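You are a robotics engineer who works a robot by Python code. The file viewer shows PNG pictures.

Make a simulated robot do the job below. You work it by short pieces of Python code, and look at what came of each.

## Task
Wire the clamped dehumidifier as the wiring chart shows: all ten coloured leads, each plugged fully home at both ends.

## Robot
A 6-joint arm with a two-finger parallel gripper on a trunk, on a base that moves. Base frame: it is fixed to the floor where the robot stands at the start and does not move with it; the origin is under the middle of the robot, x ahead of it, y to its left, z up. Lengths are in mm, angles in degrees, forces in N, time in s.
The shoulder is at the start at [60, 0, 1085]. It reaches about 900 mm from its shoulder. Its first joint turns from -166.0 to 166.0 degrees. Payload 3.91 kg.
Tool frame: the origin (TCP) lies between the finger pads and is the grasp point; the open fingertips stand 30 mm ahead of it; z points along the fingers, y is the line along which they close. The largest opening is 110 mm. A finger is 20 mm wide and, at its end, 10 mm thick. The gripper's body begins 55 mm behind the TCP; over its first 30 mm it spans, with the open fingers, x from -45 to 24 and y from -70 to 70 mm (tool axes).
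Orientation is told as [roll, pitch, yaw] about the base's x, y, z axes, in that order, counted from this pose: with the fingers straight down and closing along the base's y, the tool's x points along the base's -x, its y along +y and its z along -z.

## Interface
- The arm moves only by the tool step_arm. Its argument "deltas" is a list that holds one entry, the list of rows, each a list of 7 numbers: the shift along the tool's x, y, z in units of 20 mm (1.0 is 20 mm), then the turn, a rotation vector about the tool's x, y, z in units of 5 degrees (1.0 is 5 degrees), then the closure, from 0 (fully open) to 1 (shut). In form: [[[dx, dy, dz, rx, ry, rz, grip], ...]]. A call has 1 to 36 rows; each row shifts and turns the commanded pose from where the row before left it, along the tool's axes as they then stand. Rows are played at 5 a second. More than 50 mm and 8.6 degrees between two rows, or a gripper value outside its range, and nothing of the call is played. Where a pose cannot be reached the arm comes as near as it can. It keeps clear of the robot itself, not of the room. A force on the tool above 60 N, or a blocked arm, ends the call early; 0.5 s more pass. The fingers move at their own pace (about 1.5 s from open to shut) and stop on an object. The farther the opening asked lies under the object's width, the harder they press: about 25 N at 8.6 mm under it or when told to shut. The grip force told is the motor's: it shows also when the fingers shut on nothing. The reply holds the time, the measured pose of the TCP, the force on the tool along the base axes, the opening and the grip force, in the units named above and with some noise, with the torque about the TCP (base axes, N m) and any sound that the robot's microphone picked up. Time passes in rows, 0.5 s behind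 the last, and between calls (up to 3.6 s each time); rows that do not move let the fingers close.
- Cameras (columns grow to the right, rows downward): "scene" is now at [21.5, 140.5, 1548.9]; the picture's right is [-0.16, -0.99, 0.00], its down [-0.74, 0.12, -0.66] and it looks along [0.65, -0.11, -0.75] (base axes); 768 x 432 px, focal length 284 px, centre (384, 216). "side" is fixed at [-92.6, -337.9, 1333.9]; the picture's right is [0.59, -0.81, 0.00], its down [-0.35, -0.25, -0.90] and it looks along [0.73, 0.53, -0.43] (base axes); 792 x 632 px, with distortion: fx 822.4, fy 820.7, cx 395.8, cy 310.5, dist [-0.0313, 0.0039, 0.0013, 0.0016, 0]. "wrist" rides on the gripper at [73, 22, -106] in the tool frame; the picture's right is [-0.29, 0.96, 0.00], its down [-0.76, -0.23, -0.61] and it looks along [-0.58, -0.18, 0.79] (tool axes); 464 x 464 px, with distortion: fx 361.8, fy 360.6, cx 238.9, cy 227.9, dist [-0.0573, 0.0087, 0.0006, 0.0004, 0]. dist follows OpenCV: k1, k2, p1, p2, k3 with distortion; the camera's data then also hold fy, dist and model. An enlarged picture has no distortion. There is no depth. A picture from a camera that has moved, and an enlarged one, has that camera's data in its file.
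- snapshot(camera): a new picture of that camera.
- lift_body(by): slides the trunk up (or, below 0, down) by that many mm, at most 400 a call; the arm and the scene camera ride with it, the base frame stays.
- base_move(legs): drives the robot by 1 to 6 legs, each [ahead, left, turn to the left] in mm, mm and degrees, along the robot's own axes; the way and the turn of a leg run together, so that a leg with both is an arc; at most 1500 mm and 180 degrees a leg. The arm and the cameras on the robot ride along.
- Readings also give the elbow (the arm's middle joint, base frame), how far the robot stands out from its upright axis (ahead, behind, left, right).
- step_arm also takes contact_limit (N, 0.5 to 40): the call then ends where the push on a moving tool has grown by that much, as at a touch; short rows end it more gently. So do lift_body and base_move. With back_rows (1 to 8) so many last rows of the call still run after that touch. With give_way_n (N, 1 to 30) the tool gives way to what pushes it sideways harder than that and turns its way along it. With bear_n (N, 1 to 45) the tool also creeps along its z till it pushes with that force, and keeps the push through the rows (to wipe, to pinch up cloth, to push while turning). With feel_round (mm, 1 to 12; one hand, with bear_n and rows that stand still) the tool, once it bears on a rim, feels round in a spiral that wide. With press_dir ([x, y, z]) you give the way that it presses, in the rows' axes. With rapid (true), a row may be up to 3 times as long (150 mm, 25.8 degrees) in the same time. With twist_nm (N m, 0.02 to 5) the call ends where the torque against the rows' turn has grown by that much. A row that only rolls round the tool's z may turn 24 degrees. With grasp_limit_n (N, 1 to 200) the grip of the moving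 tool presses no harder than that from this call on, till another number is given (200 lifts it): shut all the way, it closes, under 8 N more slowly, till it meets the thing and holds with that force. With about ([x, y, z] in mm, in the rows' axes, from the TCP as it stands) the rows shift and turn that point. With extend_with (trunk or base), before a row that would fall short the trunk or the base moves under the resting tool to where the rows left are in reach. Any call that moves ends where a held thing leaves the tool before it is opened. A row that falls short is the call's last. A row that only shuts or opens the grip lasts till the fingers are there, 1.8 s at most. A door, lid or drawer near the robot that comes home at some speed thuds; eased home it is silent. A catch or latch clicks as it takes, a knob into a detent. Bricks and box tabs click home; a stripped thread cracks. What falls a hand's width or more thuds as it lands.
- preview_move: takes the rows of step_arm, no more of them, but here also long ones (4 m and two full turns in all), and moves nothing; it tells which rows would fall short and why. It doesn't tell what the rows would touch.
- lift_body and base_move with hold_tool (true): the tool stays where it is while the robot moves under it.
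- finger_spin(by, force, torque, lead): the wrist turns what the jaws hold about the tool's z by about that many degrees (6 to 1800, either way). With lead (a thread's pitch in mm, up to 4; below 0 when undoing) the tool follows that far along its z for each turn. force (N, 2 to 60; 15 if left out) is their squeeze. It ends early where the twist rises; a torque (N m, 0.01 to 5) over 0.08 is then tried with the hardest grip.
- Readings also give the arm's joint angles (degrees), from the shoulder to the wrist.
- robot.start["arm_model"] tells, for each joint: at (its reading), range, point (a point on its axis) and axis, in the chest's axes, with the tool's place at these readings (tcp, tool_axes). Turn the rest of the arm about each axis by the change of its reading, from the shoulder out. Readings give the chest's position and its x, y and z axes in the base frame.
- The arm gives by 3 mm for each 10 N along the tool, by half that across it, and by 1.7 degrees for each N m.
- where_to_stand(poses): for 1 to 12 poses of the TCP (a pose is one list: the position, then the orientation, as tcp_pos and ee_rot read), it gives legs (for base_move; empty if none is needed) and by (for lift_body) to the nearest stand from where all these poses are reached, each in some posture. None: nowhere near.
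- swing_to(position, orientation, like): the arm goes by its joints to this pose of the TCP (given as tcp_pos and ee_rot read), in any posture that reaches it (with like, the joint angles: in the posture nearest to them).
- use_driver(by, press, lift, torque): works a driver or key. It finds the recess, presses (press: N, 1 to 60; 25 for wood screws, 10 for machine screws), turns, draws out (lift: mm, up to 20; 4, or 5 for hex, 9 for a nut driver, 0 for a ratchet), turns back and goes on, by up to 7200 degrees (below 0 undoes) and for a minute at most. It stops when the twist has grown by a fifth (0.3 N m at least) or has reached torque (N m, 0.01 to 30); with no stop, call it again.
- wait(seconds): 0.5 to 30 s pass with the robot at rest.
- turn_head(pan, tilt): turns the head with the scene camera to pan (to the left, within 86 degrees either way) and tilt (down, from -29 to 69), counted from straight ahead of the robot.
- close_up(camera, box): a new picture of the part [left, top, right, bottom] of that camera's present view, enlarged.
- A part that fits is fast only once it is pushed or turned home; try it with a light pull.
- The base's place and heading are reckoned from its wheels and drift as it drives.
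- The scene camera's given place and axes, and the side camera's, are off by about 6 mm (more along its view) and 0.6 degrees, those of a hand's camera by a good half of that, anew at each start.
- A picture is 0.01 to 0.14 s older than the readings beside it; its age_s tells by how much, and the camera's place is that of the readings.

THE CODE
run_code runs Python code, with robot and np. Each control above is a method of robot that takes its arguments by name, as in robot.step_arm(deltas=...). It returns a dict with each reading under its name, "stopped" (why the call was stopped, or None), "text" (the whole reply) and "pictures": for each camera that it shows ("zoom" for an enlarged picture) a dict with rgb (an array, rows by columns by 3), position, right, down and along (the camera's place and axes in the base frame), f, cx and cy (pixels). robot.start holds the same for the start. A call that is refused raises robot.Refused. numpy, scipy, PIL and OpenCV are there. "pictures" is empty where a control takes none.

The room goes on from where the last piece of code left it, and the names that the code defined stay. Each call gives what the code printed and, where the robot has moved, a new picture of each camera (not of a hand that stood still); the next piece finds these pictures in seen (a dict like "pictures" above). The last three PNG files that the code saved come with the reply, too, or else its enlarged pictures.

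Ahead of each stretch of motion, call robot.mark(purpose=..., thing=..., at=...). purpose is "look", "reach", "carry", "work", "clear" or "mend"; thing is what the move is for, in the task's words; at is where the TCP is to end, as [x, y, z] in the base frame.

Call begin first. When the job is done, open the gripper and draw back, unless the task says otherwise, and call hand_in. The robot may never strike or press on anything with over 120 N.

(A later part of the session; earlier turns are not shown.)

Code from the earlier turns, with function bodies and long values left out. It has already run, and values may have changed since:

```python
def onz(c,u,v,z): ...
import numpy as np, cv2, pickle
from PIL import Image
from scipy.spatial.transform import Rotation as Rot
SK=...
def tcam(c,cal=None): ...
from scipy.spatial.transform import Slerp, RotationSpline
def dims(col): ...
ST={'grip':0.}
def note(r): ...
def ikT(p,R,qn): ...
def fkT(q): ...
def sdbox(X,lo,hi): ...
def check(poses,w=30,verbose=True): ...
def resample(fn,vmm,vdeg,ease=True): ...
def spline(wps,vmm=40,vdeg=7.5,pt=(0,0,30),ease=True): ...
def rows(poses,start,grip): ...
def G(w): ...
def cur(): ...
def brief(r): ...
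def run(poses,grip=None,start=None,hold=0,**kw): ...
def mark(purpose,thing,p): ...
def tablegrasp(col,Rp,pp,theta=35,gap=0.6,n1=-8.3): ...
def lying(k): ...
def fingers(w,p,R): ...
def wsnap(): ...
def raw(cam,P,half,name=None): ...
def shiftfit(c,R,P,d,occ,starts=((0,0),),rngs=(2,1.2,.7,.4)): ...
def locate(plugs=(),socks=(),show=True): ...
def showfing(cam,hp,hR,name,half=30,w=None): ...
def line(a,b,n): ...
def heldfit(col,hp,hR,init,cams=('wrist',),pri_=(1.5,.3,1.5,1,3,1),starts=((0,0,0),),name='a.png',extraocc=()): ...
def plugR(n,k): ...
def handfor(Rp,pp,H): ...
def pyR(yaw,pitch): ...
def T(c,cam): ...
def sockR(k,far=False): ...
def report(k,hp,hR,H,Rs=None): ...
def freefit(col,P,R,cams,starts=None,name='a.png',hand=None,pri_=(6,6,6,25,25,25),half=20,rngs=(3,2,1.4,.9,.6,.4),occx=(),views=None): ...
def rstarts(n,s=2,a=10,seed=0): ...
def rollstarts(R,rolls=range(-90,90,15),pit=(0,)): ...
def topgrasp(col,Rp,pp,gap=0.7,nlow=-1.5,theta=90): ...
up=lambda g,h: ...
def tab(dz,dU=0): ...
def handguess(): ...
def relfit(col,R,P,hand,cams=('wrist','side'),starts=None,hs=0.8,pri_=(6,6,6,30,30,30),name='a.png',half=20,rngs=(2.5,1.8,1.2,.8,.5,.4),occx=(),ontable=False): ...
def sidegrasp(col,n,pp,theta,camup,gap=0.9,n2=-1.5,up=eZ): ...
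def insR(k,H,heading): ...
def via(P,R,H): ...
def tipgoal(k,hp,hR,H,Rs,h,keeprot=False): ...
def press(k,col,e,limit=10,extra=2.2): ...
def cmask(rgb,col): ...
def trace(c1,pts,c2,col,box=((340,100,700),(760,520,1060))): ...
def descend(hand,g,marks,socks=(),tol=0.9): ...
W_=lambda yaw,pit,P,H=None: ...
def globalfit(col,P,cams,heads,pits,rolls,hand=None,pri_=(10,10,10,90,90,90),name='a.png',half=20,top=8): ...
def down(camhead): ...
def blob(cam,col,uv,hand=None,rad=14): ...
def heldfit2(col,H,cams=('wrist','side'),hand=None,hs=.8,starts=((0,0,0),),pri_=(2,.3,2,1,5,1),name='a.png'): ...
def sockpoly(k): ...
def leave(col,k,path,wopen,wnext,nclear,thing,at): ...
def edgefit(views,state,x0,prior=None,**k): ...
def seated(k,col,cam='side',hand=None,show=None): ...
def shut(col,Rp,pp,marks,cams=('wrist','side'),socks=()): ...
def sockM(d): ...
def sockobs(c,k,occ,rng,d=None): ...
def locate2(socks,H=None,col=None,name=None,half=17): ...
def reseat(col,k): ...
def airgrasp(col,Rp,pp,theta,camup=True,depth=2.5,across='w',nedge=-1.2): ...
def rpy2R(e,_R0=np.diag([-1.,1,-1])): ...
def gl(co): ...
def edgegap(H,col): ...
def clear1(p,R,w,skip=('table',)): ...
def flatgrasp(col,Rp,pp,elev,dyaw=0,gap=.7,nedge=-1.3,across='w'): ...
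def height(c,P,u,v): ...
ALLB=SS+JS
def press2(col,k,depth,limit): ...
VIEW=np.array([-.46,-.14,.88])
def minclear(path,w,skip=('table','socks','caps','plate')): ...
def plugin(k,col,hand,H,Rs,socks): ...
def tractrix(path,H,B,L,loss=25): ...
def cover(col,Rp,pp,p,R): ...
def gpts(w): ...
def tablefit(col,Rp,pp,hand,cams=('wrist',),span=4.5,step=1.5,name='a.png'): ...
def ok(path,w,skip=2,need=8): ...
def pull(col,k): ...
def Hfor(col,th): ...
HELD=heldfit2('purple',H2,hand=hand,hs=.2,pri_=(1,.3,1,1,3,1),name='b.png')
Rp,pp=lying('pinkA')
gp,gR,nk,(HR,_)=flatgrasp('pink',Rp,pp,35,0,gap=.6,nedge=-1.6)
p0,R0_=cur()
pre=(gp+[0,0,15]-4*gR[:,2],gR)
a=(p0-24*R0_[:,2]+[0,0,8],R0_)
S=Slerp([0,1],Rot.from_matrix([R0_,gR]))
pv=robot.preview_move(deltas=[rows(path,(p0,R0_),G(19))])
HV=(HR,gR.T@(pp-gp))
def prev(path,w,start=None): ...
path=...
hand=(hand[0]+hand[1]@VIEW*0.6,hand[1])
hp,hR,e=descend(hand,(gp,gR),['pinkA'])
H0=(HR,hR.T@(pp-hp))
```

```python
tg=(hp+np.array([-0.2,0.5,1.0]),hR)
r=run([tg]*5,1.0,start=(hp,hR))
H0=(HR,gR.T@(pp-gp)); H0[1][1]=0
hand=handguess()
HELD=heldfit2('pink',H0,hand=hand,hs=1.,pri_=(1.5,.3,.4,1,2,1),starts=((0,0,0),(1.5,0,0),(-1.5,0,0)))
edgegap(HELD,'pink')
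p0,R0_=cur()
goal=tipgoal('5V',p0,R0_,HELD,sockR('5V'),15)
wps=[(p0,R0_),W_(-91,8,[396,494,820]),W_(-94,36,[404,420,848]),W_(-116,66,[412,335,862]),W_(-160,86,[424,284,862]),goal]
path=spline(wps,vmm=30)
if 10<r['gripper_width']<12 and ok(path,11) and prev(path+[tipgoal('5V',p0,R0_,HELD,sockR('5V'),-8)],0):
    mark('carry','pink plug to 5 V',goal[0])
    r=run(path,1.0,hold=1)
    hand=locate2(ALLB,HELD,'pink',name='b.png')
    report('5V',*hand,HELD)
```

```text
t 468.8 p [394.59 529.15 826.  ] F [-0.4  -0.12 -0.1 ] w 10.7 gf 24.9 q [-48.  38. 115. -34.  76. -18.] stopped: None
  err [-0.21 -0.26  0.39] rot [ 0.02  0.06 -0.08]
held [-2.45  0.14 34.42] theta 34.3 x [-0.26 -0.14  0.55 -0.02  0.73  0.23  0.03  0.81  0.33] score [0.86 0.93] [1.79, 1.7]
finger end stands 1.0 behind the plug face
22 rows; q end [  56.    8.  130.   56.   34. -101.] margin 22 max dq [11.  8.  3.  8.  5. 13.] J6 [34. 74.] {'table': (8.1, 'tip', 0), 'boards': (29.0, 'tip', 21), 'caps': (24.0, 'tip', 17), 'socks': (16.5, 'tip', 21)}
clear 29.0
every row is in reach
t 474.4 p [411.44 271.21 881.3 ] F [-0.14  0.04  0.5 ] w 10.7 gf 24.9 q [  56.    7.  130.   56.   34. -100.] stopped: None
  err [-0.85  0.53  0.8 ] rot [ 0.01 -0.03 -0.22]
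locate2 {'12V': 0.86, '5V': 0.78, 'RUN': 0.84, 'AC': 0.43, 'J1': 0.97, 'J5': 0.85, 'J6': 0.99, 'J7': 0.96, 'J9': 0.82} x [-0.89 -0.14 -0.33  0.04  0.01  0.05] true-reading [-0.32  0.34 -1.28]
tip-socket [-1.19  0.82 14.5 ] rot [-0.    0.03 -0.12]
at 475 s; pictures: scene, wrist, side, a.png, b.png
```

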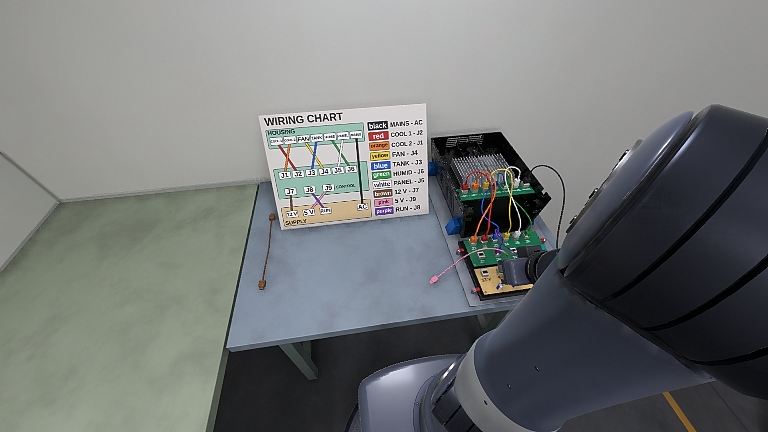

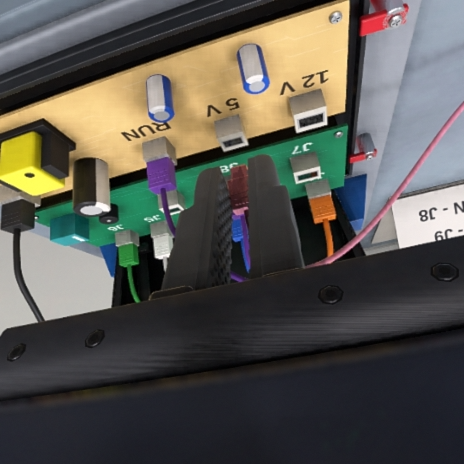

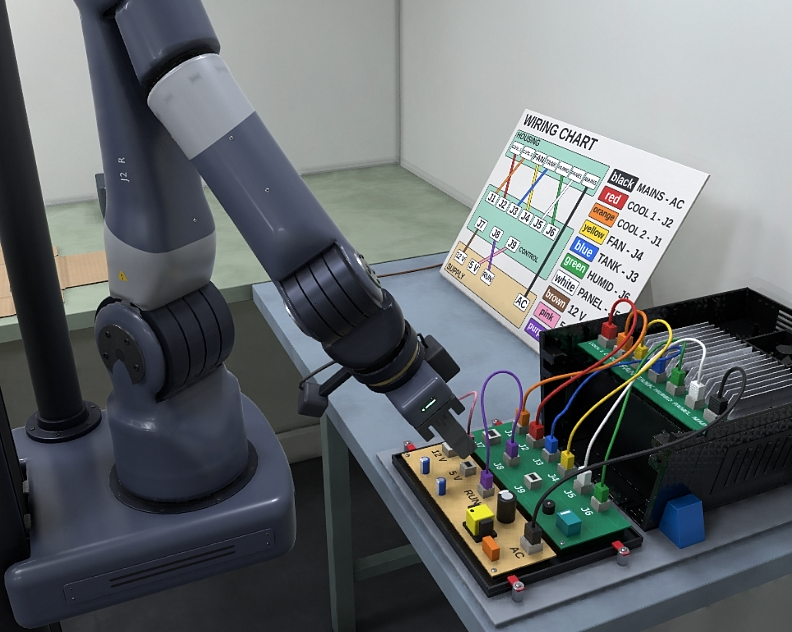

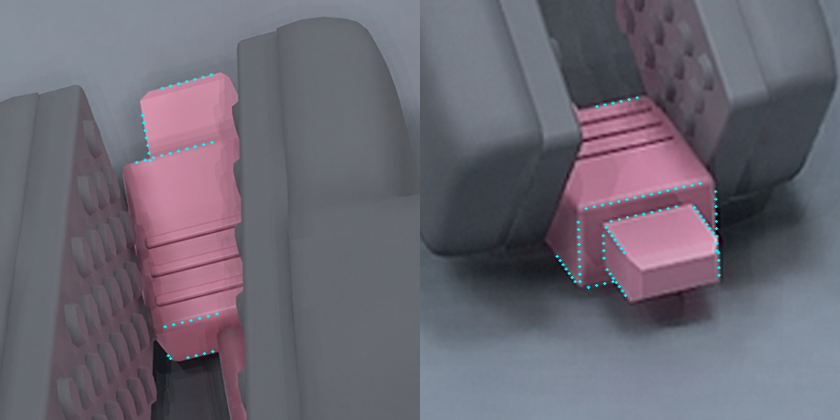

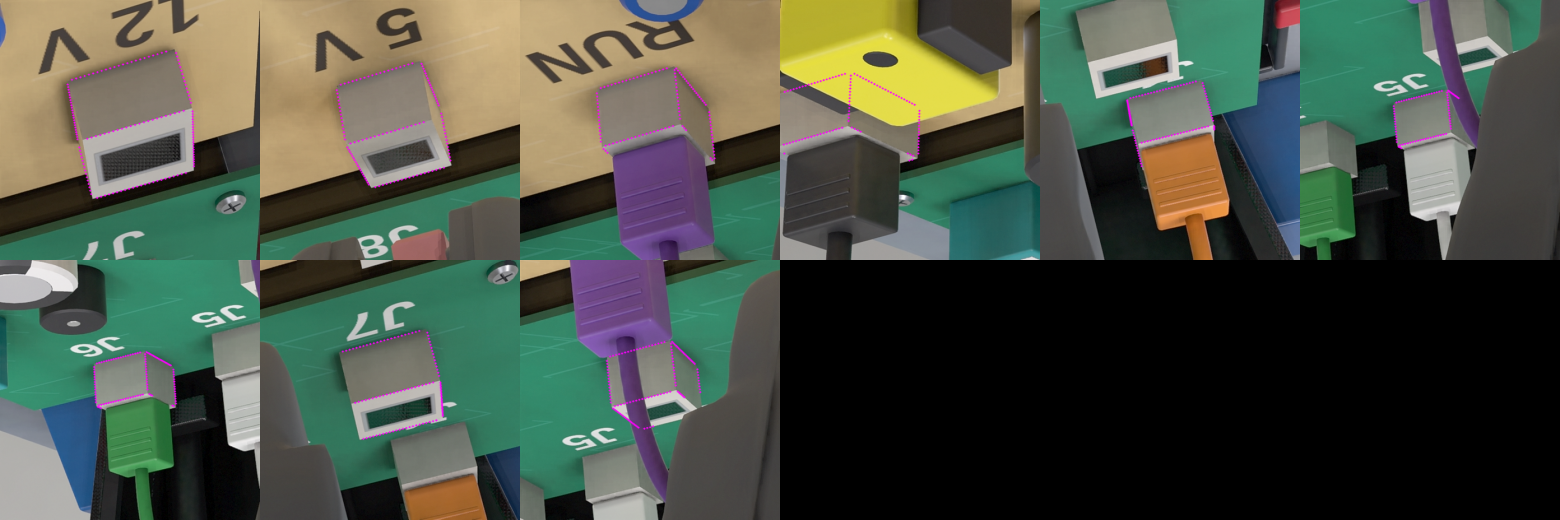

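```python
HELD=(HELD[0],HELD[1]+VIEW*0.3)
BS=[k for k in ALLB if k!='AC']
snap=plugin('5V','pink',hand,HELD,sockR('5V'),BS); print(snap)
Image.open('a.png').save('b.png')
c,u,v=blob('scene','pink',(434,279)); P=onz(c,u,v,805); print(P)
Rf,Pf=globalfit('pink',P,('scene',),(105,125,145),(15,30),(-25,0,25),pri_=(6,6,1,40,20,40),top=4)
```

```text
tip-socket [-0.93  0.77 14.36] rot [-0.    0.03 -0.12]
t 475.8 p [411.63 271.09 866.9 ] F [ 0.7   0.18 -0.2 ] w 10.7 gf 24.9 q [  56.   10.  131.   60.   32. -105.] stopped: None
  err [-0.4   0.36 -1.35] rot [ 0.01 -0.03 -0.22]
locate2 {'12V': 0.87, '5V': 0.66, 'RUN': 0.77, 'J1': 0.93, 'J3': 0.02, 'J5': 0.99, 'J6': 0.99, 'J7': 0.99, 'J9': 0.55} x [-0.36 -0.05  0.18  0.1   0.02  0.08] true-reading [ 1.22 -0.28  0.37]
tip-socket [0.8  0.06 1.61] rot [ 0.02  0.04 -0.1 ]
t 479.4 p [411.52 270.09 857.6 ] F [ 0.65  0.27 11.9 ] w 10.7 gf 24.8 q [  56.   12.  132.   65.   32. -111.] stopped: None heard: snap
  err [ 0.53 -0.95  5.11] rot [-0.02 -0.6   0.1 ]
t 481.3 p [410.92 270.9  859.1 ] F [ 1.86 -0.99 -5.9 ] w 10.7 gf 24.7 q [  56.   12.  132.   62.   32. -109.] stopped: None
  err [-0.6   0.81 -5.63] rot [0.19 0.89 0.01]
pull: moved [-0.6   0.81  1.5 ]
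locate2 {'12V': 0.9, '5V': 0.71, 'RUN': 0.73, 'J1': 0.82, 'J3': 0.4, 'J5': 0.99, 'J6': 0.99, 'J7': 1.0, 'J8': 0.97, 'J9': 0.53} x [ 0.07  0.07  0.29 -0.06  0.02 -0.01] true-reading [ 1.24 -0.32 -0.52]
tip-socket [-0.03 -0.2  -7.16] rot [-0.02  0.27 -0.1 ]
5V pink wrist gap 0.26 [-0.08 -0.05  0.26 -0.14  0.16  0.11] score 0.98
True
[451.25 424.79 805.  ]
[0.89] [452.95 428.77 794.59] [115.82  17.79  -0.16] n [-0.41  0.86 -0.31] w [-0.9  -0.44 -0.  ]
[0.89] [453.01 428.73 794.46] [115.87  17.73  -0.1 ] n [-0.42  0.86 -0.3 ] w [-0.9  -0.44 -0.  ]
[0.89] [452.93 428.77 794.61] [115.84  17.8   -0.13] n [-0.42  0.86 -0.31] w [-0.9  -0.44 -0.  ]
[0.89] [452.96 428.76 794.56] [115.86  17.74  -0.13] n [-0.42  0.86 -0.3 ] w [-0.9  -0.44 -0.  ]
at 481 s; pictures: scene, wrist, side, b.png, a.png
```

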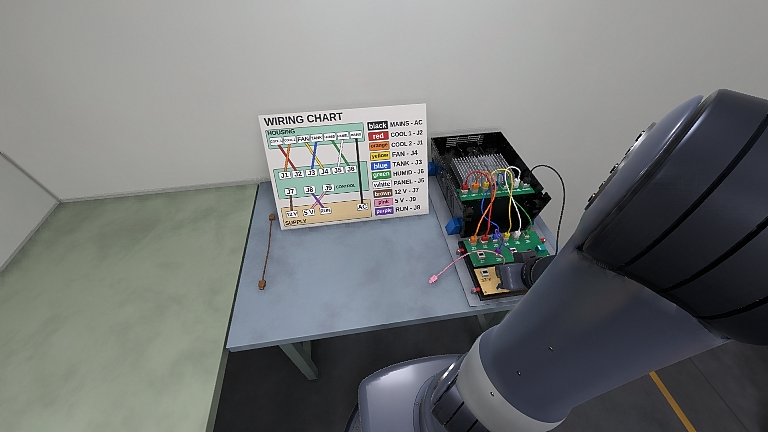

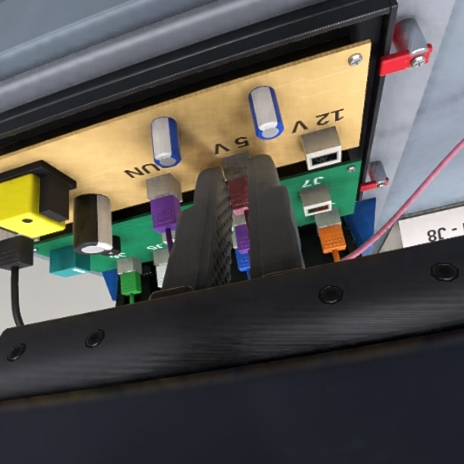

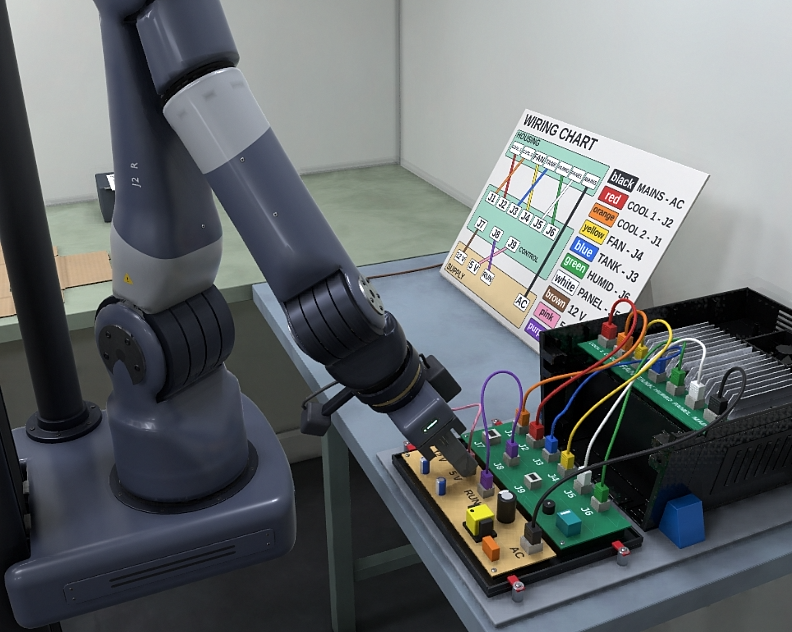

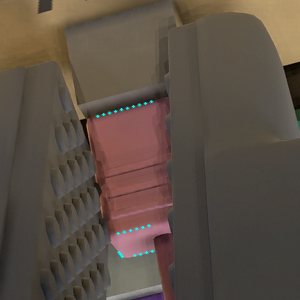

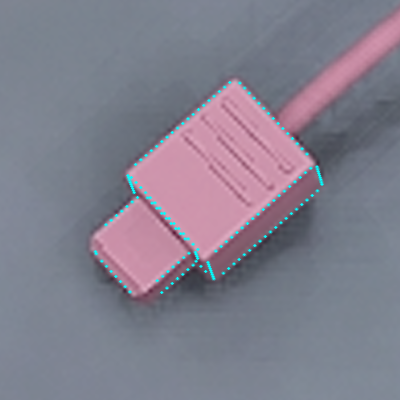

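```python
p0,R0_=cur(); mark('work','pink plug into 5 V',p0)
r=run(line((p0,R0_),(p0-[0,0,6.5],R0_),8),1.0,contact_limit=16)
hand=locate2(BS,HELD,'pink'); seated('5V','pink','wrist',hand)
d_=Pf-c['position']; Pf=c['position']+d_*(802.6-c['position'][2])/d_[2]; print(Pf)
gp,gR,nk,(HR,_)=flatgrasp('pink',Rf,Pf,57,0,gap=.6,nedge=-1.5); print(clear1(gp,gR,20))
p0,R0_=cur(); HV=(HR,gR.T@(Pf-gp))
pre=(gp-22*gR[:,2]+[-1,0,3],gR)
a=(p0-24*R0_[:,2]+[0,0,8],R0_)
S=Slerp([0,1],Rot.from_matrix([R0_,gR]))
path=line((p0,R0_),a,2)+spline([a,(a[0]+[-6,10,22],S(.1).as_matrix()),(np.array([398,345,920.]),S(.52).as_matrix()),(np.array([432,398,888.]),S(.93).as_matrix()),pre],vmm=32)
if ok(path,20) and prev(path,20):
    r=leave('pink','5V',path,16,20,4,'pink lead, free plug',gp)
    hand=handguess()
    Rf2,Pf2,hp,hR=relfit('pink',Rf,Pf,hand,cams=('wrist','side'),starts=rstarts(4,1.5,4),hs=1.,ontable=True,pri_=(2,2,1,10,10,10))
    print(hp-ST['p']); showfing('side',hp,hR,'b.png')
```

```text
t 483.1 p [412.07 271.12 858.1 ] F [ 0.01  1.17 12.5 ] w 10.7 gf 25.3 q [  56.   12.  132.   65.   32. -112.] stopped: None
  err [1.15 0.22 5.5 ] rot [-0.11 -0.9   0.04]
locate2 {'12V': 0.91, '5V': 0.7, 'RUN': 0.75, 'J1': 0.91, 'J3': 0.16, 'J5': 0.97, 'J6': 0.99, 'J7': 0.99, 'J8': 1.0, 'J9': 0.42} x [-0.85  0.39  0.13 -0.01  0.    0.02] true-reading [-0.38 -0.54 -0.28]
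5V pink wrist gap -0.02 [ 0.14  0.07 -0.02  0.11 -1.99 -0.02] score 0.95
[448.93 430.97 802.6 ]
{'wallL': (21.7, 'wrist')}
17 rows; q end [ 24.  30. 105.  21.  73.  28.] margin 20 max dq [ 5.  6.  3. 10.  4. 18.] J6 [34. 74.] {'table': (22.1, 'tip', 16), 'wallL': (19.9, 'body', 16), 'boards': (20.5, 'tip', 0), 'caps': (16.5, 'tip', 0), 'socks': (4.8, 'tip', 0)}
clear 19.9
every row is in reach
t 484.9 p [390.99 278.87 906.9 ] F [ 0.12 -0.4  -0.1 ] w 15.7 gf 0.0 q [ 56.  -0. 129.  39.  41. -78.] stopped: None
  err [-1.72 -0.41  1.19] rot [ 0.1   0.59 -0.24]
t 488.1 p [462.28 401.54 851.5 ] F [0.57 0.22 1.  ] w 20.1 gf 0.0 q [ 24.  30. 105.  21.  73.  28.] stopped: None
  err [-0.56  1.36 -0.06] rot [0.07 0.31 0.14]
plug [448.79 431.9  802.42] ypr [115.69  19.93  -0.44] hand shift [-0.28 -0.21 -0.76] score [0.9  0.81] [1.71, 1.71, 1.71]
[-0.13 -0.24 -1.36]
at 488 s; pictures: scene, wrist, side, a.png, b.png
```

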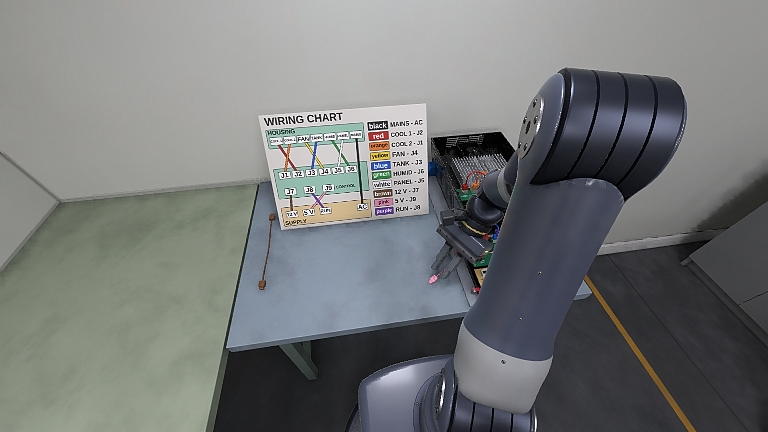

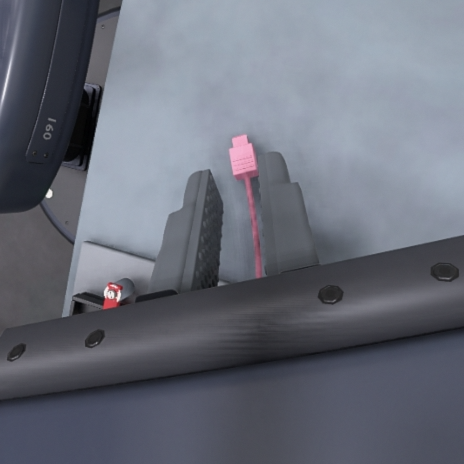

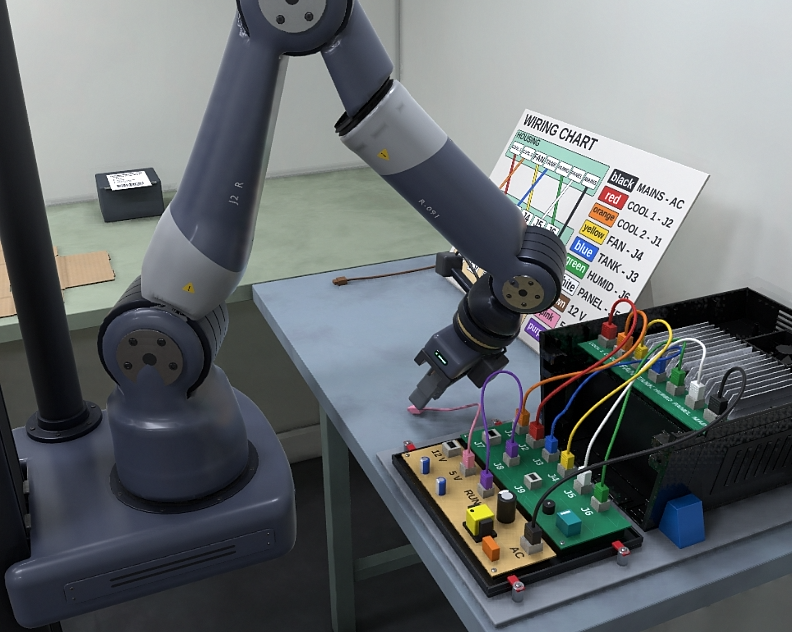

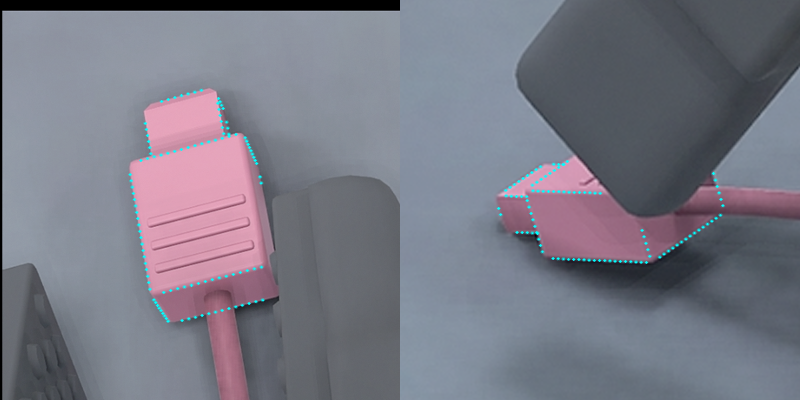

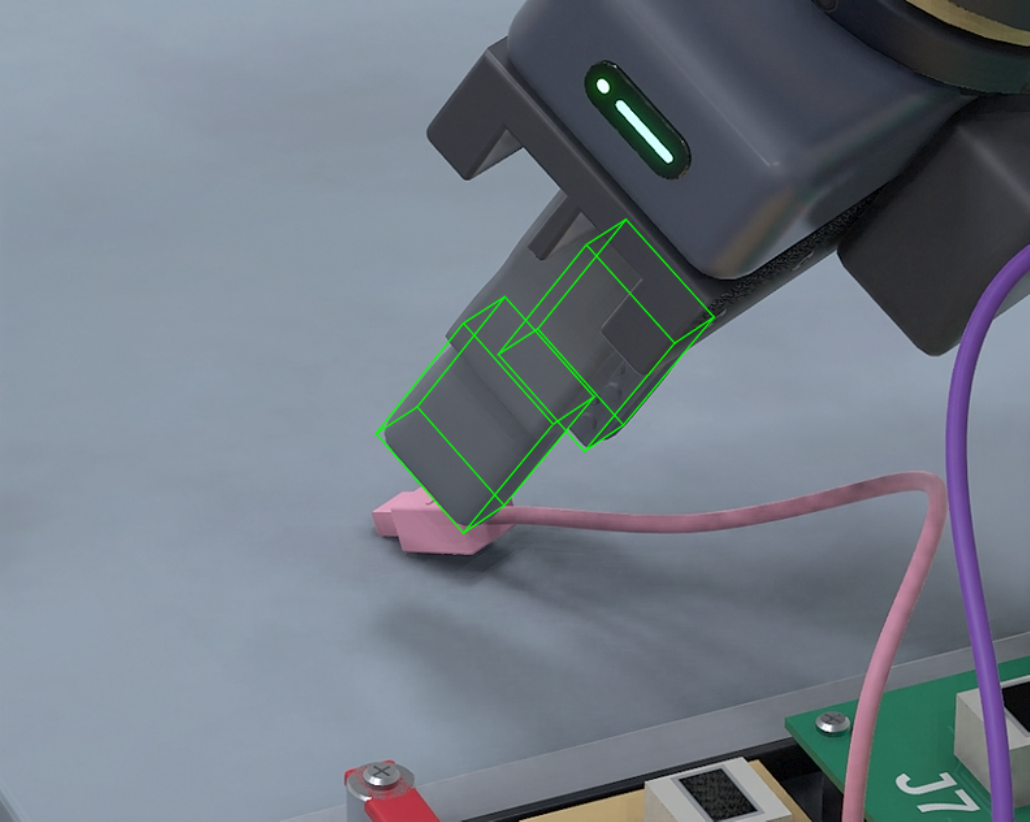

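```python
gp,gR,nk,(HR,_)=flatgrasp('pink',Rf2,Pf2,57,0,gap=.8,nedge=-1.6); print(gR.T@(gp-hp))
a=(gp-14*gR[:,2]+[0,0,1],gR); b=(gp+[0,0,2],gR)
r=run(line((hp,hR),a,2)+line(a,b,4)+line(b,(gp,gR),3),start=(hp,hR),contact_limit=2.5)
Rf3,Pf3,hp,hR=relfit('pink',Rf2,Pf2,handguess(),cams=('wrist','side'),hs=.6,ontable=True,pri_=(1,1,1,5,5,5))
H0=(HR,hR.T@(Pf3-hp)); print('plug in tool',H0[1],'planned',gR.T@(Pf2-gp)); edgegap(H0,'pink'); showfing('side',hp,hR,'b.png',half=20)
```

```text
[-0.86  1.23 23.09]
t 490.6 p [457.75 410.36 831.5 ] F [-0.55  0.14 -0.6 ] w 20.1 gf 0.2 q [ 23.  32. 107.  22.  69.  27.] stopped: None
  err [-0.37 -2.15  1.19] rot [-0.14  0.3  -0.07]
plug [449.04 431.13 802.25] ypr [118.5  35.    3.8] hand shift [-0.09  0.19 -2.66] score [0.8] []
plug in tool [ 4.88  0.55 33.47] planned [ 2.86  0.   35.1 ]
finger end stands -0.3 behind the plug face
at 491 s; pictures: scene, wrist, side, a.png, b.png
```

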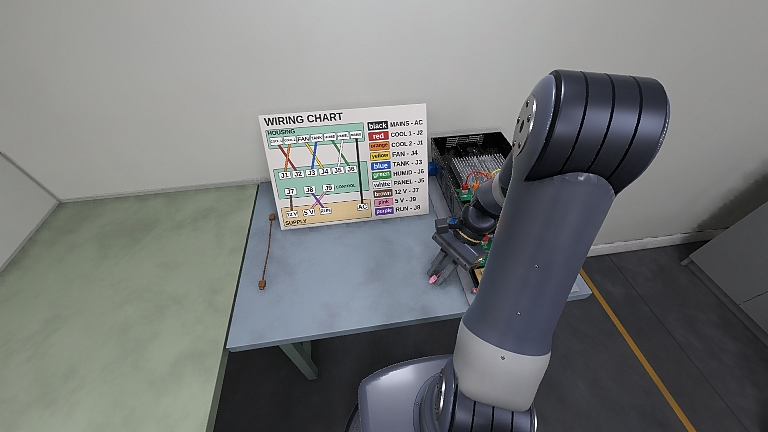

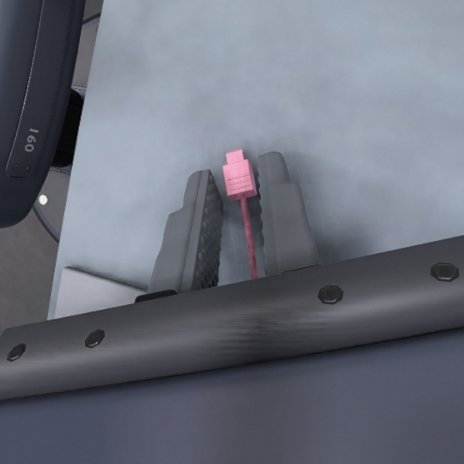

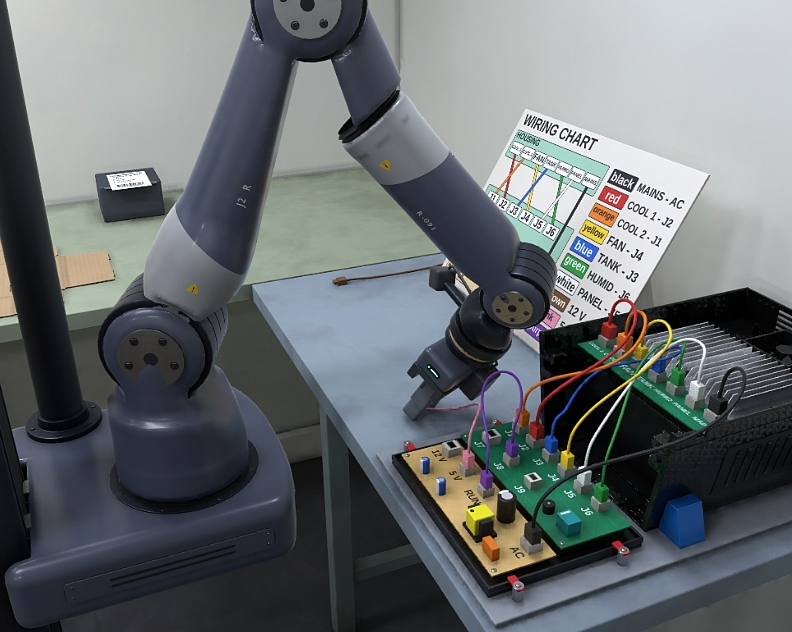

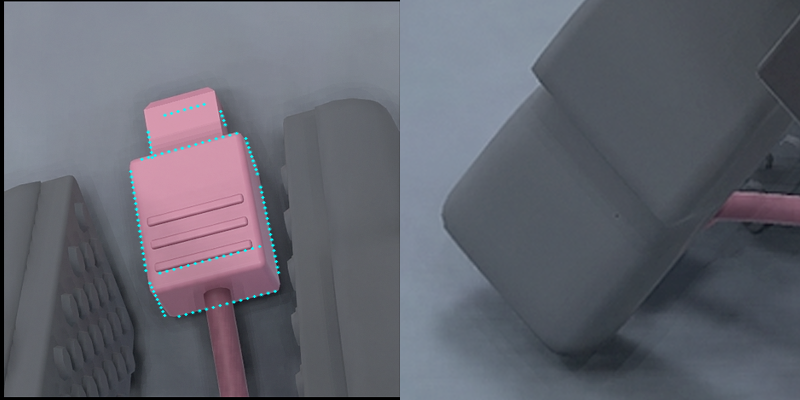

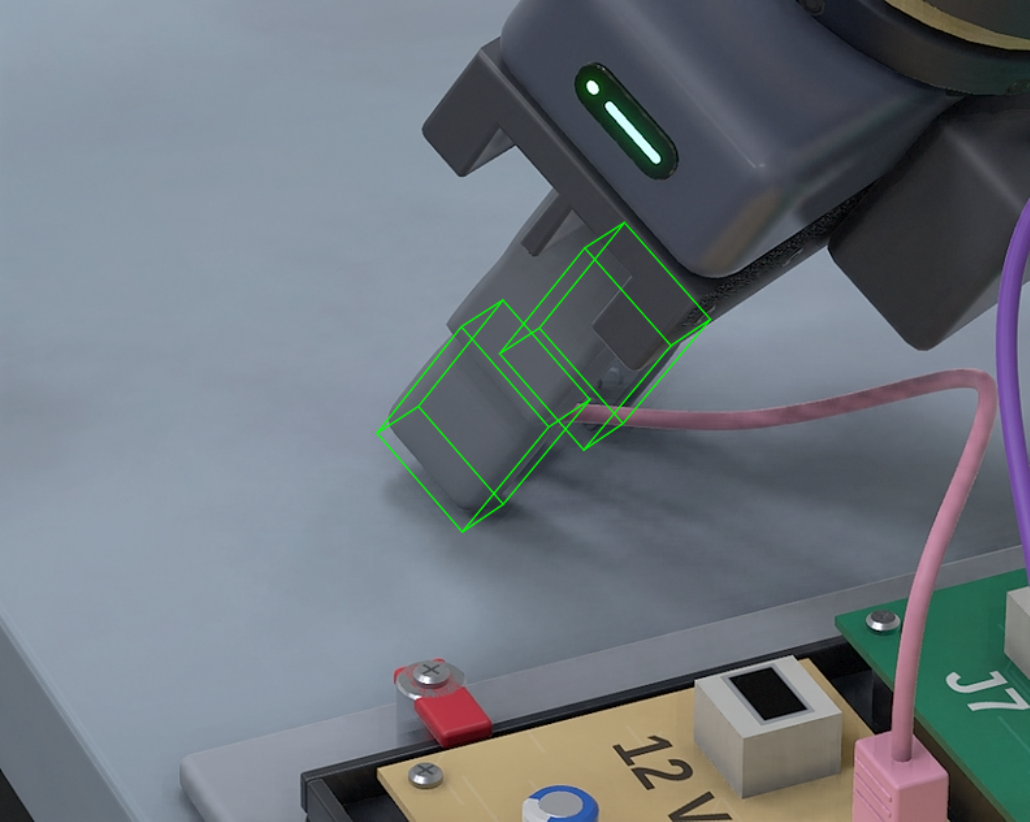

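```python
r=run([cur()],1.0,hold=4)
H0=(HR,np.array([3.7,0,35.7]))
hand=handguess()
HELD=heldfit2('pink',H0,cams=('wrist',),hand=hand,hs=.5,pri_=(.8,.3,.3,1,1.5,1))
edgegap(HELD,'pink')
cs=tcam(raw('side',np.array([455,245,885.]),60)); im=cs['rgb'].copy(); Image.fromarray(im).save('b.png')
cc=tcam(raw('scene',np.array([455,245,885.]),60)); Image.fromarray(cc['rgb']).save('c.png')
```

```text
t 492.2 p [458.05 410.65 831.2 ] F [-1.32 -0.32  0.6 ] w 11.0 gf 25.1 q [ 23.  32. 107.  22.  69.  27.] stopped: None
  err [ 0.29  0.29 -0.3 ] rot [ 0.18  0.09 -0.1 ]
held [ 3.97  0.23 36.11] theta 37.0 x [ 0.49 -0.23 -0.03  0.59  0.07 -0.21  0.    0.    0.  ] score [0.8] []
finger end stands 2.9 behind the plug face
at 492 s; pictures: scene, wrist, side, a.png, b.png, c.png
```

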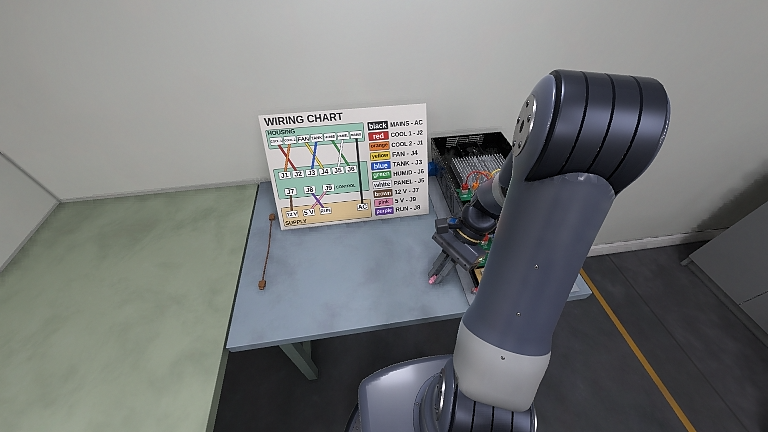

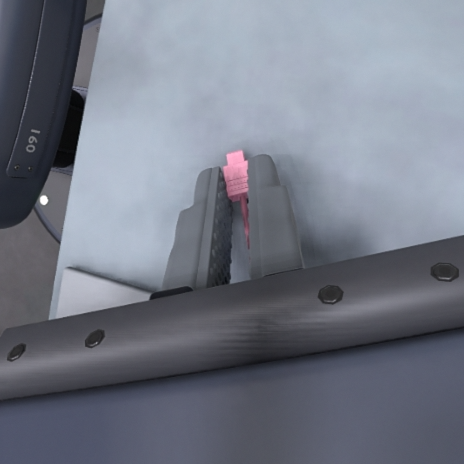

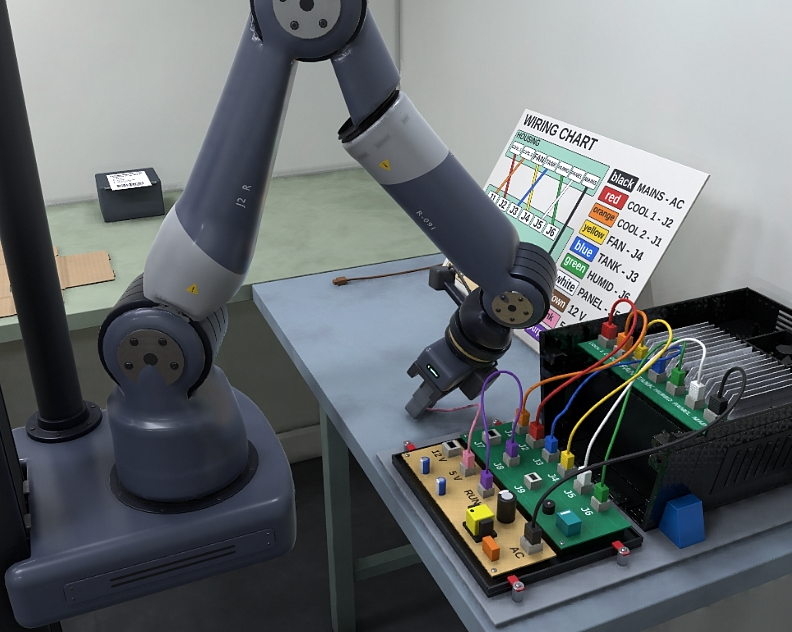

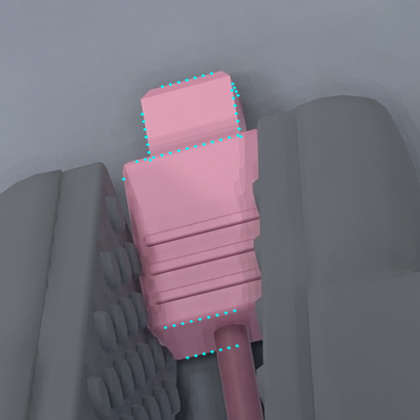

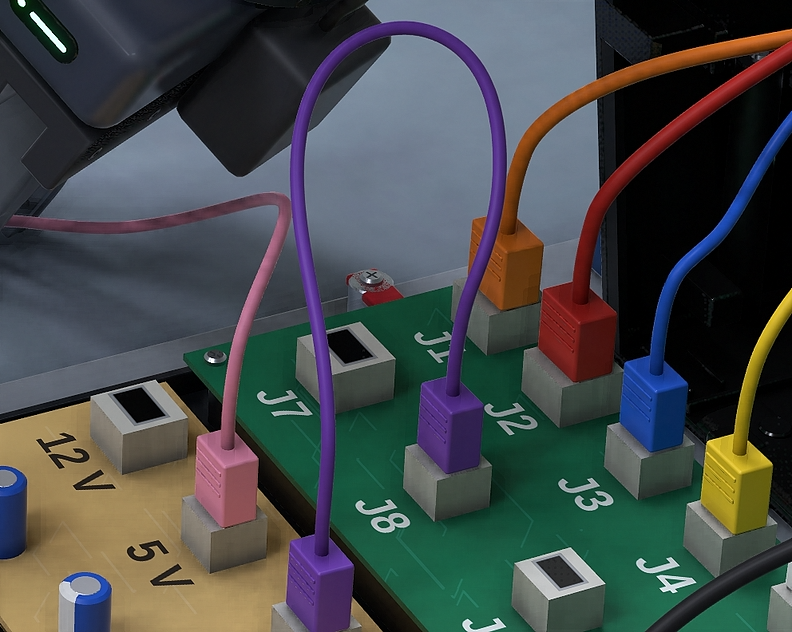

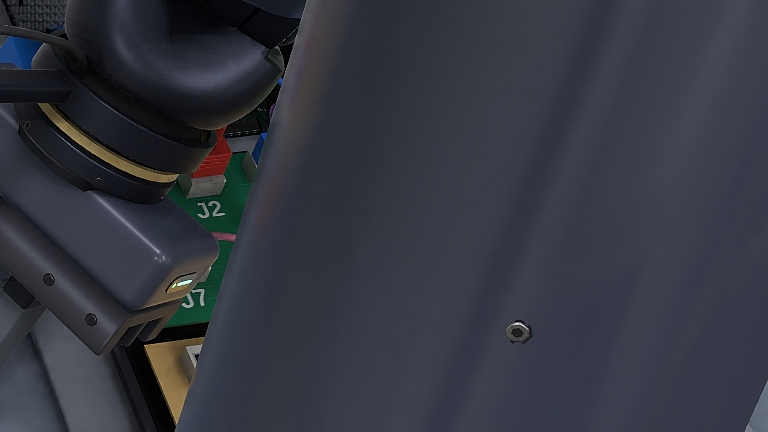

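```python
p0,R0_=cur()
goal=tipgoal('J9',p0,R0_,HELD,sockR('J9'),18)
wps=[(p0,R0_),W_(117,25,[443,428,830]),W_(135,52,[418,365,905]),W_(165,78,[408,280,958]),W_(178,88,[440,208,952]),W_(178.5,90,[472,206,900]),goal]
path=spline(wps,vmm=28)
print([round(np.linalg.norm(p+R@(HELD[1]-HELD[0][:,0]*14.5)-SK['5V']-[0,0,14.5])) for p,R in path])
if ok(path,11) and prev(path,0):
    mark('carry','pink plug to J9',goal[0])
    r=run(path,1.0,hold=1)
    hand=locate2(BS,HELD,'pink',name='b.png')
    H2=heldfit2('pink',HELD,hand=hand,hs=.2,pri_=(1,.3,1,1,3,1))
    report('J9',*hand,H2)
```

```text
[152, 148, 140, 131, 122, 116, 113, 115, 120, 125, 128, 129, 128, 131, 136, 125, 110, 94, 81, 76]
20 rows; q end [ 55.  15. 119.  56.  37. -99.] margin 33 max dq [ 8.  7.  3.  9.  5. 18.] J6 [37. 69.] {'table': (10.3, 'tip', 0), 'wallL': (28.3, 'wrist', 0), 'caps': (33.0, 'tip', 19), 'socks': (22.6, 'tip', 19)}
clear 36.6
would fall short: row 11, 12 (row 11: the arm would meet the robot's body; short by 12.0 mm and 5.0 degrees; another posture of the arm reaches the last pose; with extend_with the robot looks for a pl
at 492 s; pictures: scene, wrist, side
```

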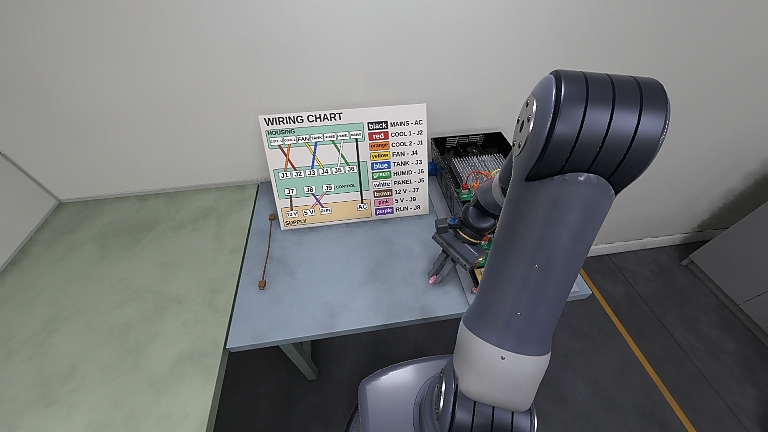

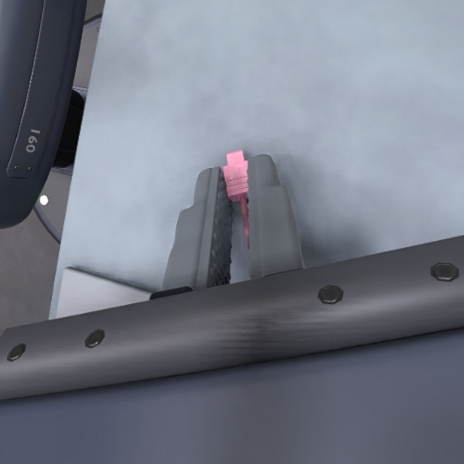

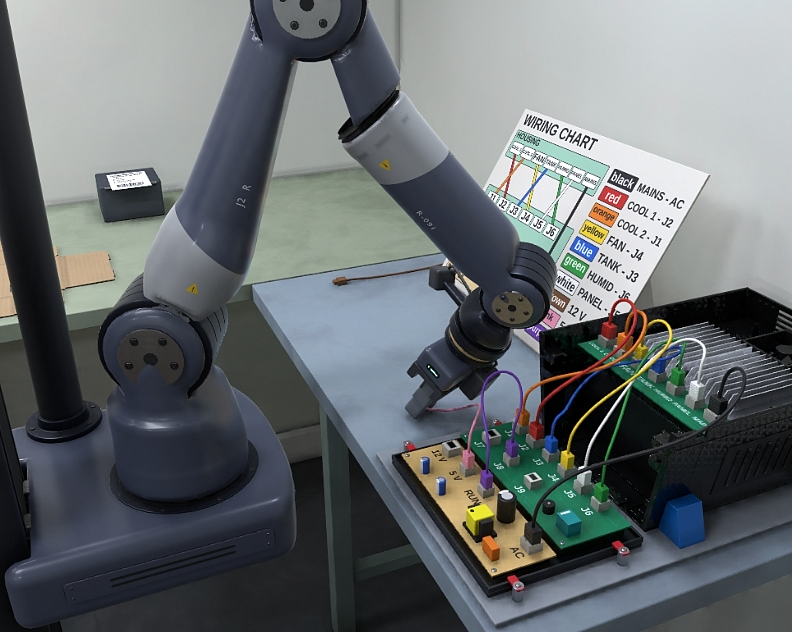

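```python
wps=[(p0,R0_),W_(117,25,[445,428,830]),W_(138,50,[432,365,905]),W_(170,72,[426,282,958]),W_(179,86,[446,210,952]),W_(178.5,90,[473,206,900]),goal]
path=spline(wps,vmm=28)
if ok(path,11) and prev(path,0):
    mark('carry','pink plug to J9',goal[0])
    r=run(path,1.0,hold=1)
    hand=locate2(BS,HELD,'pink',name='b.png')
    H2=heldfit2('pink',HELD,hand=hand,hs=.2,pri_=(1,.3,1,1,3,1))
    report('J9',*hand,H2)
```

```text
19 rows; q end [ 55.  15. 119.  56.  37. -99.] margin 33 max dq [ 8.  7.  2.  9.  5. 16.] J6 [37. 69.] {'table': (10.7, 'tip', 0), 'wallL': (28.1, 'wrist', 0), 'caps': (33.0, 'tip', 18), 'socks': (22.6, 'tip', 18)}
clear 36.6
every row is in reach
t 496.6 p [456.71 218.63 894.2 ] F [-0.18 -0.68  0.7 ] w 11.0 gf 24.9 q [  56.   15.  119.   56.   37. -100.] stopped: None
  err [-2.03  1.21  0.53] rot [-0.19 -0.11 -0.1 ]
locate2 {'RUN': 0.79, 'J1': 0.98, 'J2': 0.61, 'J3': 0.99, 'J4': 0.99, 'J5': 0.92, 'J6': 0.99, 'J7': 0.94, 'J8': 0.95, 'J9': 0.97} x [-0.23  0.07 -0.22  0.06 -0.    0.08] true-reading [-0.44 -0.24 -0.4 ]
held [ 4.31  0.4  35.41] theta 35.4 x [-0.35 -0.17  0.69 -0.25  1.55 -0.26  0.    0.    0.  ] score [0.91] []
tip-socket [-2.9   1.01 18.51] rot [-0.   -1.65  0.18]
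at 497 s; pictures: scene, wrist, side, b.png, a.png
```

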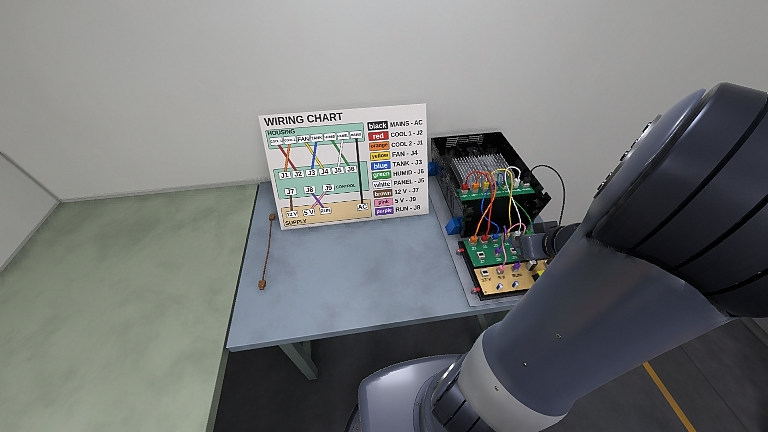

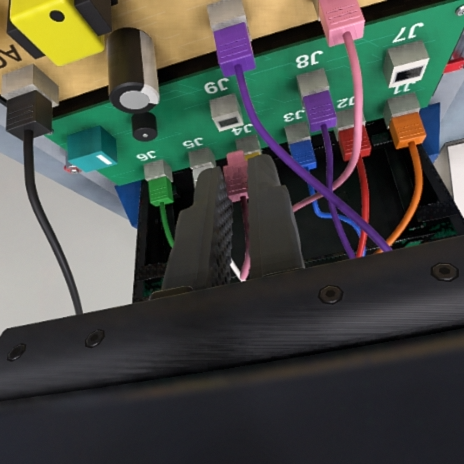

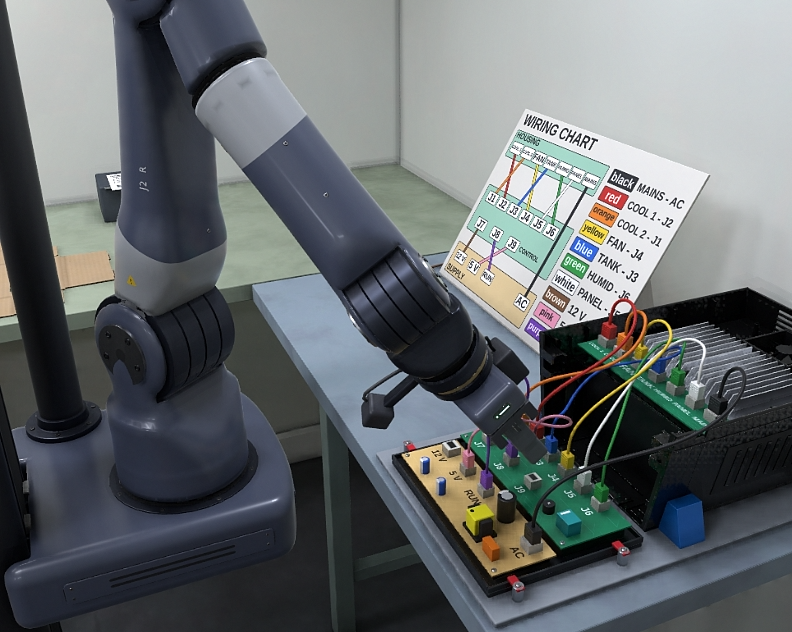

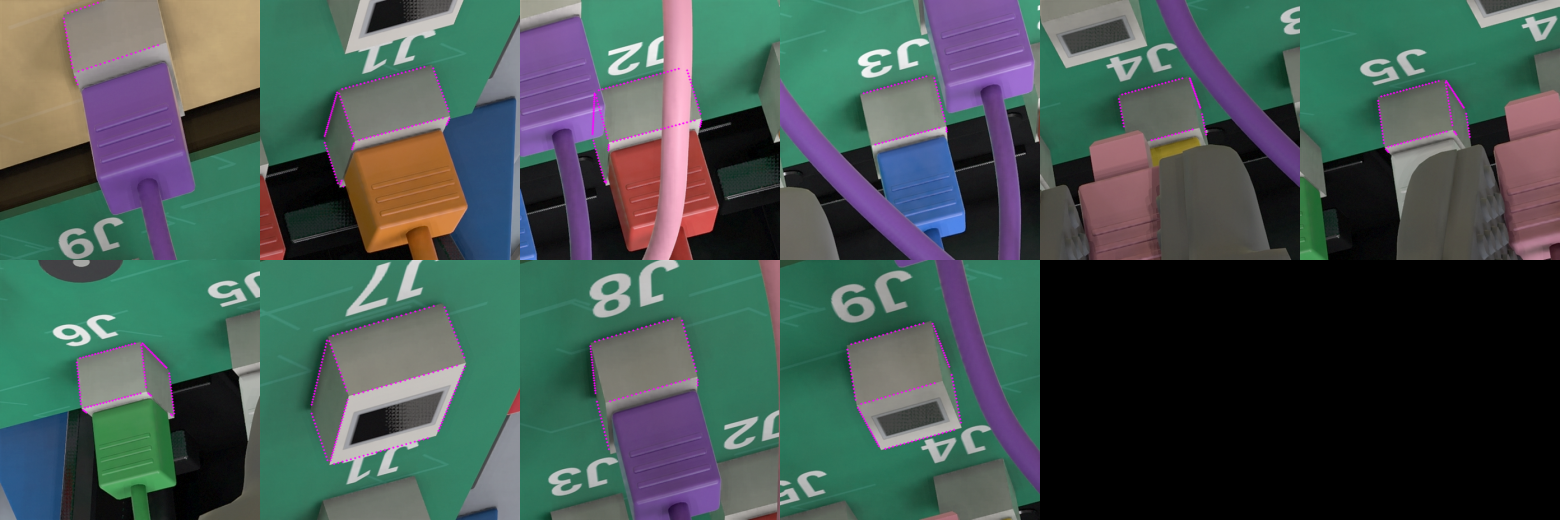

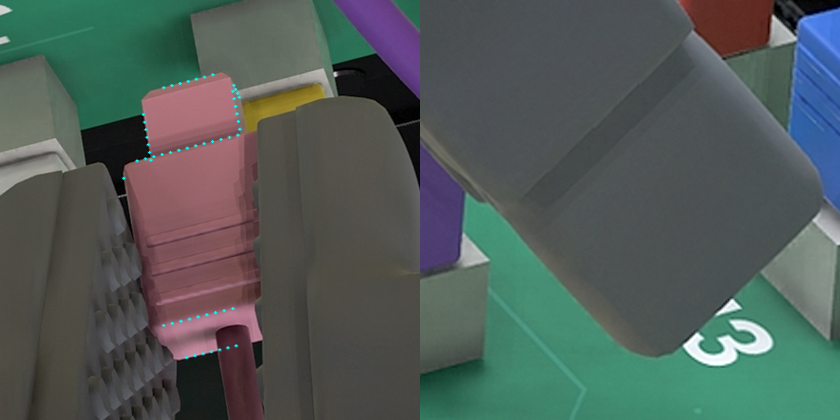

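```python
HELD=(Slerp([0,1],Rot.from_matrix([HELD[0],H2[0]]))(0.6).as_matrix(),H2[1]+VIEW*0.9)
snap=plugin('J9','pink',hand,HELD,sockR('J9'),BS); print(snap)
```

```text
tip-socket [-2.17  0.86 18.13] rot [-0.09 -1.03  0.08]
t 498.0 p [459.82 216.52 879.8 ] F [-0.19  0.12 -0.6 ] w 11.0 gf 24.8 q [  55.   18.  119.   58.   35. -101.] stopped: None
  err [ 0.68 -0.97  1.19] rot [ 0.19 -0.04  0.12]
locate2 {'5V': 0.88, 'RUN': 0.66, 'J1': 0.98, 'J2': 0.56, 'J3': 0.91, 'J5': 0.99, 'J6': 0.99, 'J7': 0.97, 'J8': 0.93, 'J9': 0.85} x [ 0.06  0.08 -0.48  0.    0.06  0.05] true-reading [ 0.77  0.04 -1.13]
tip-socket [ 1.42 -0.83  2.65] rot [0.09 0.05 0.13]
t 498.6 p [459.37 219.04 878.7 ] F [ 0.14 -0.04 -0.8 ] w 11.0 gf 25.0 q [  55.   18.  119.   58.   34. -102.] stopped: None
  err [0.24 1.55 0.54] rot [ 0.19 -0.04  0.12]
locate2 {'5V': 0.95, 'RUN': 0.64, 'J1': 0.98, 'J2': 0.54, 'J3': 0.99, 'J5': 0.99, 'J6': 0.99, 'J7': 0.97, 'J8': 0.93, 'J9': 0.86} x [-0.67 -0.53  0.    0.01  0.05  0.02] true-reading [ 0.21 -1.29 -0.29]
tip-socket [0.44 0.35 2.4 ] rot [0.09 0.   0.11]
t 502.6 p [458.97 217.76 869.6 ] F [ 0.41 -0.69  0.7 ] w 11.0 gf 25.0 q [  55.   19.  120.   61.   34. -106.] stopped: stopped in row 18: the force on the tool changed by as much as was asked; the commanded pose now lies on the row's line, as far along as the tool got heard: snap
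  err [-0.05 -1.    6.1 ] rot [-0.08 -0.3   0.04]
t 504.3 p [459.05 217.81 869.8 ] F [-0.19  0.12 -1.1 ] w 11.0 gf 24.6 q [  55.   19.  120.   61.   34. -105.] stopped: stopped in row 6: the force on the tool changed by as much as was asked; the commanded pose now lies on the row's line, as far along as the tool got
  err [ 0.09  0.05 -3.23] rot [0. 0. 0.]
pull: moved [0.09 0.05 0.2 ]
locate2 {'5V': 0.79, 'RUN': 0.63, 'J1': 0.98, 'J2': 0.56, 'J3': 0.99, 'J6': 0.99, 'J7': 0.97, 'J8': 0.91, 'J9': 0.89} x [-0.8  -0.43 -0.79  0.08  0.08  0.02] true-reading [-0.42 -0.64 -1.  ]
tip-socket [-0.33 -0.21 -7.13] rot [ 0.09 -0.24  0.15]
J9 pink wrist gap 0.24 [-0.   -0.31  0.24  0.58 -1.86  0.5 ] score 0.89
True
at 504 s; pictures: scene, wrist, side, a.png
```

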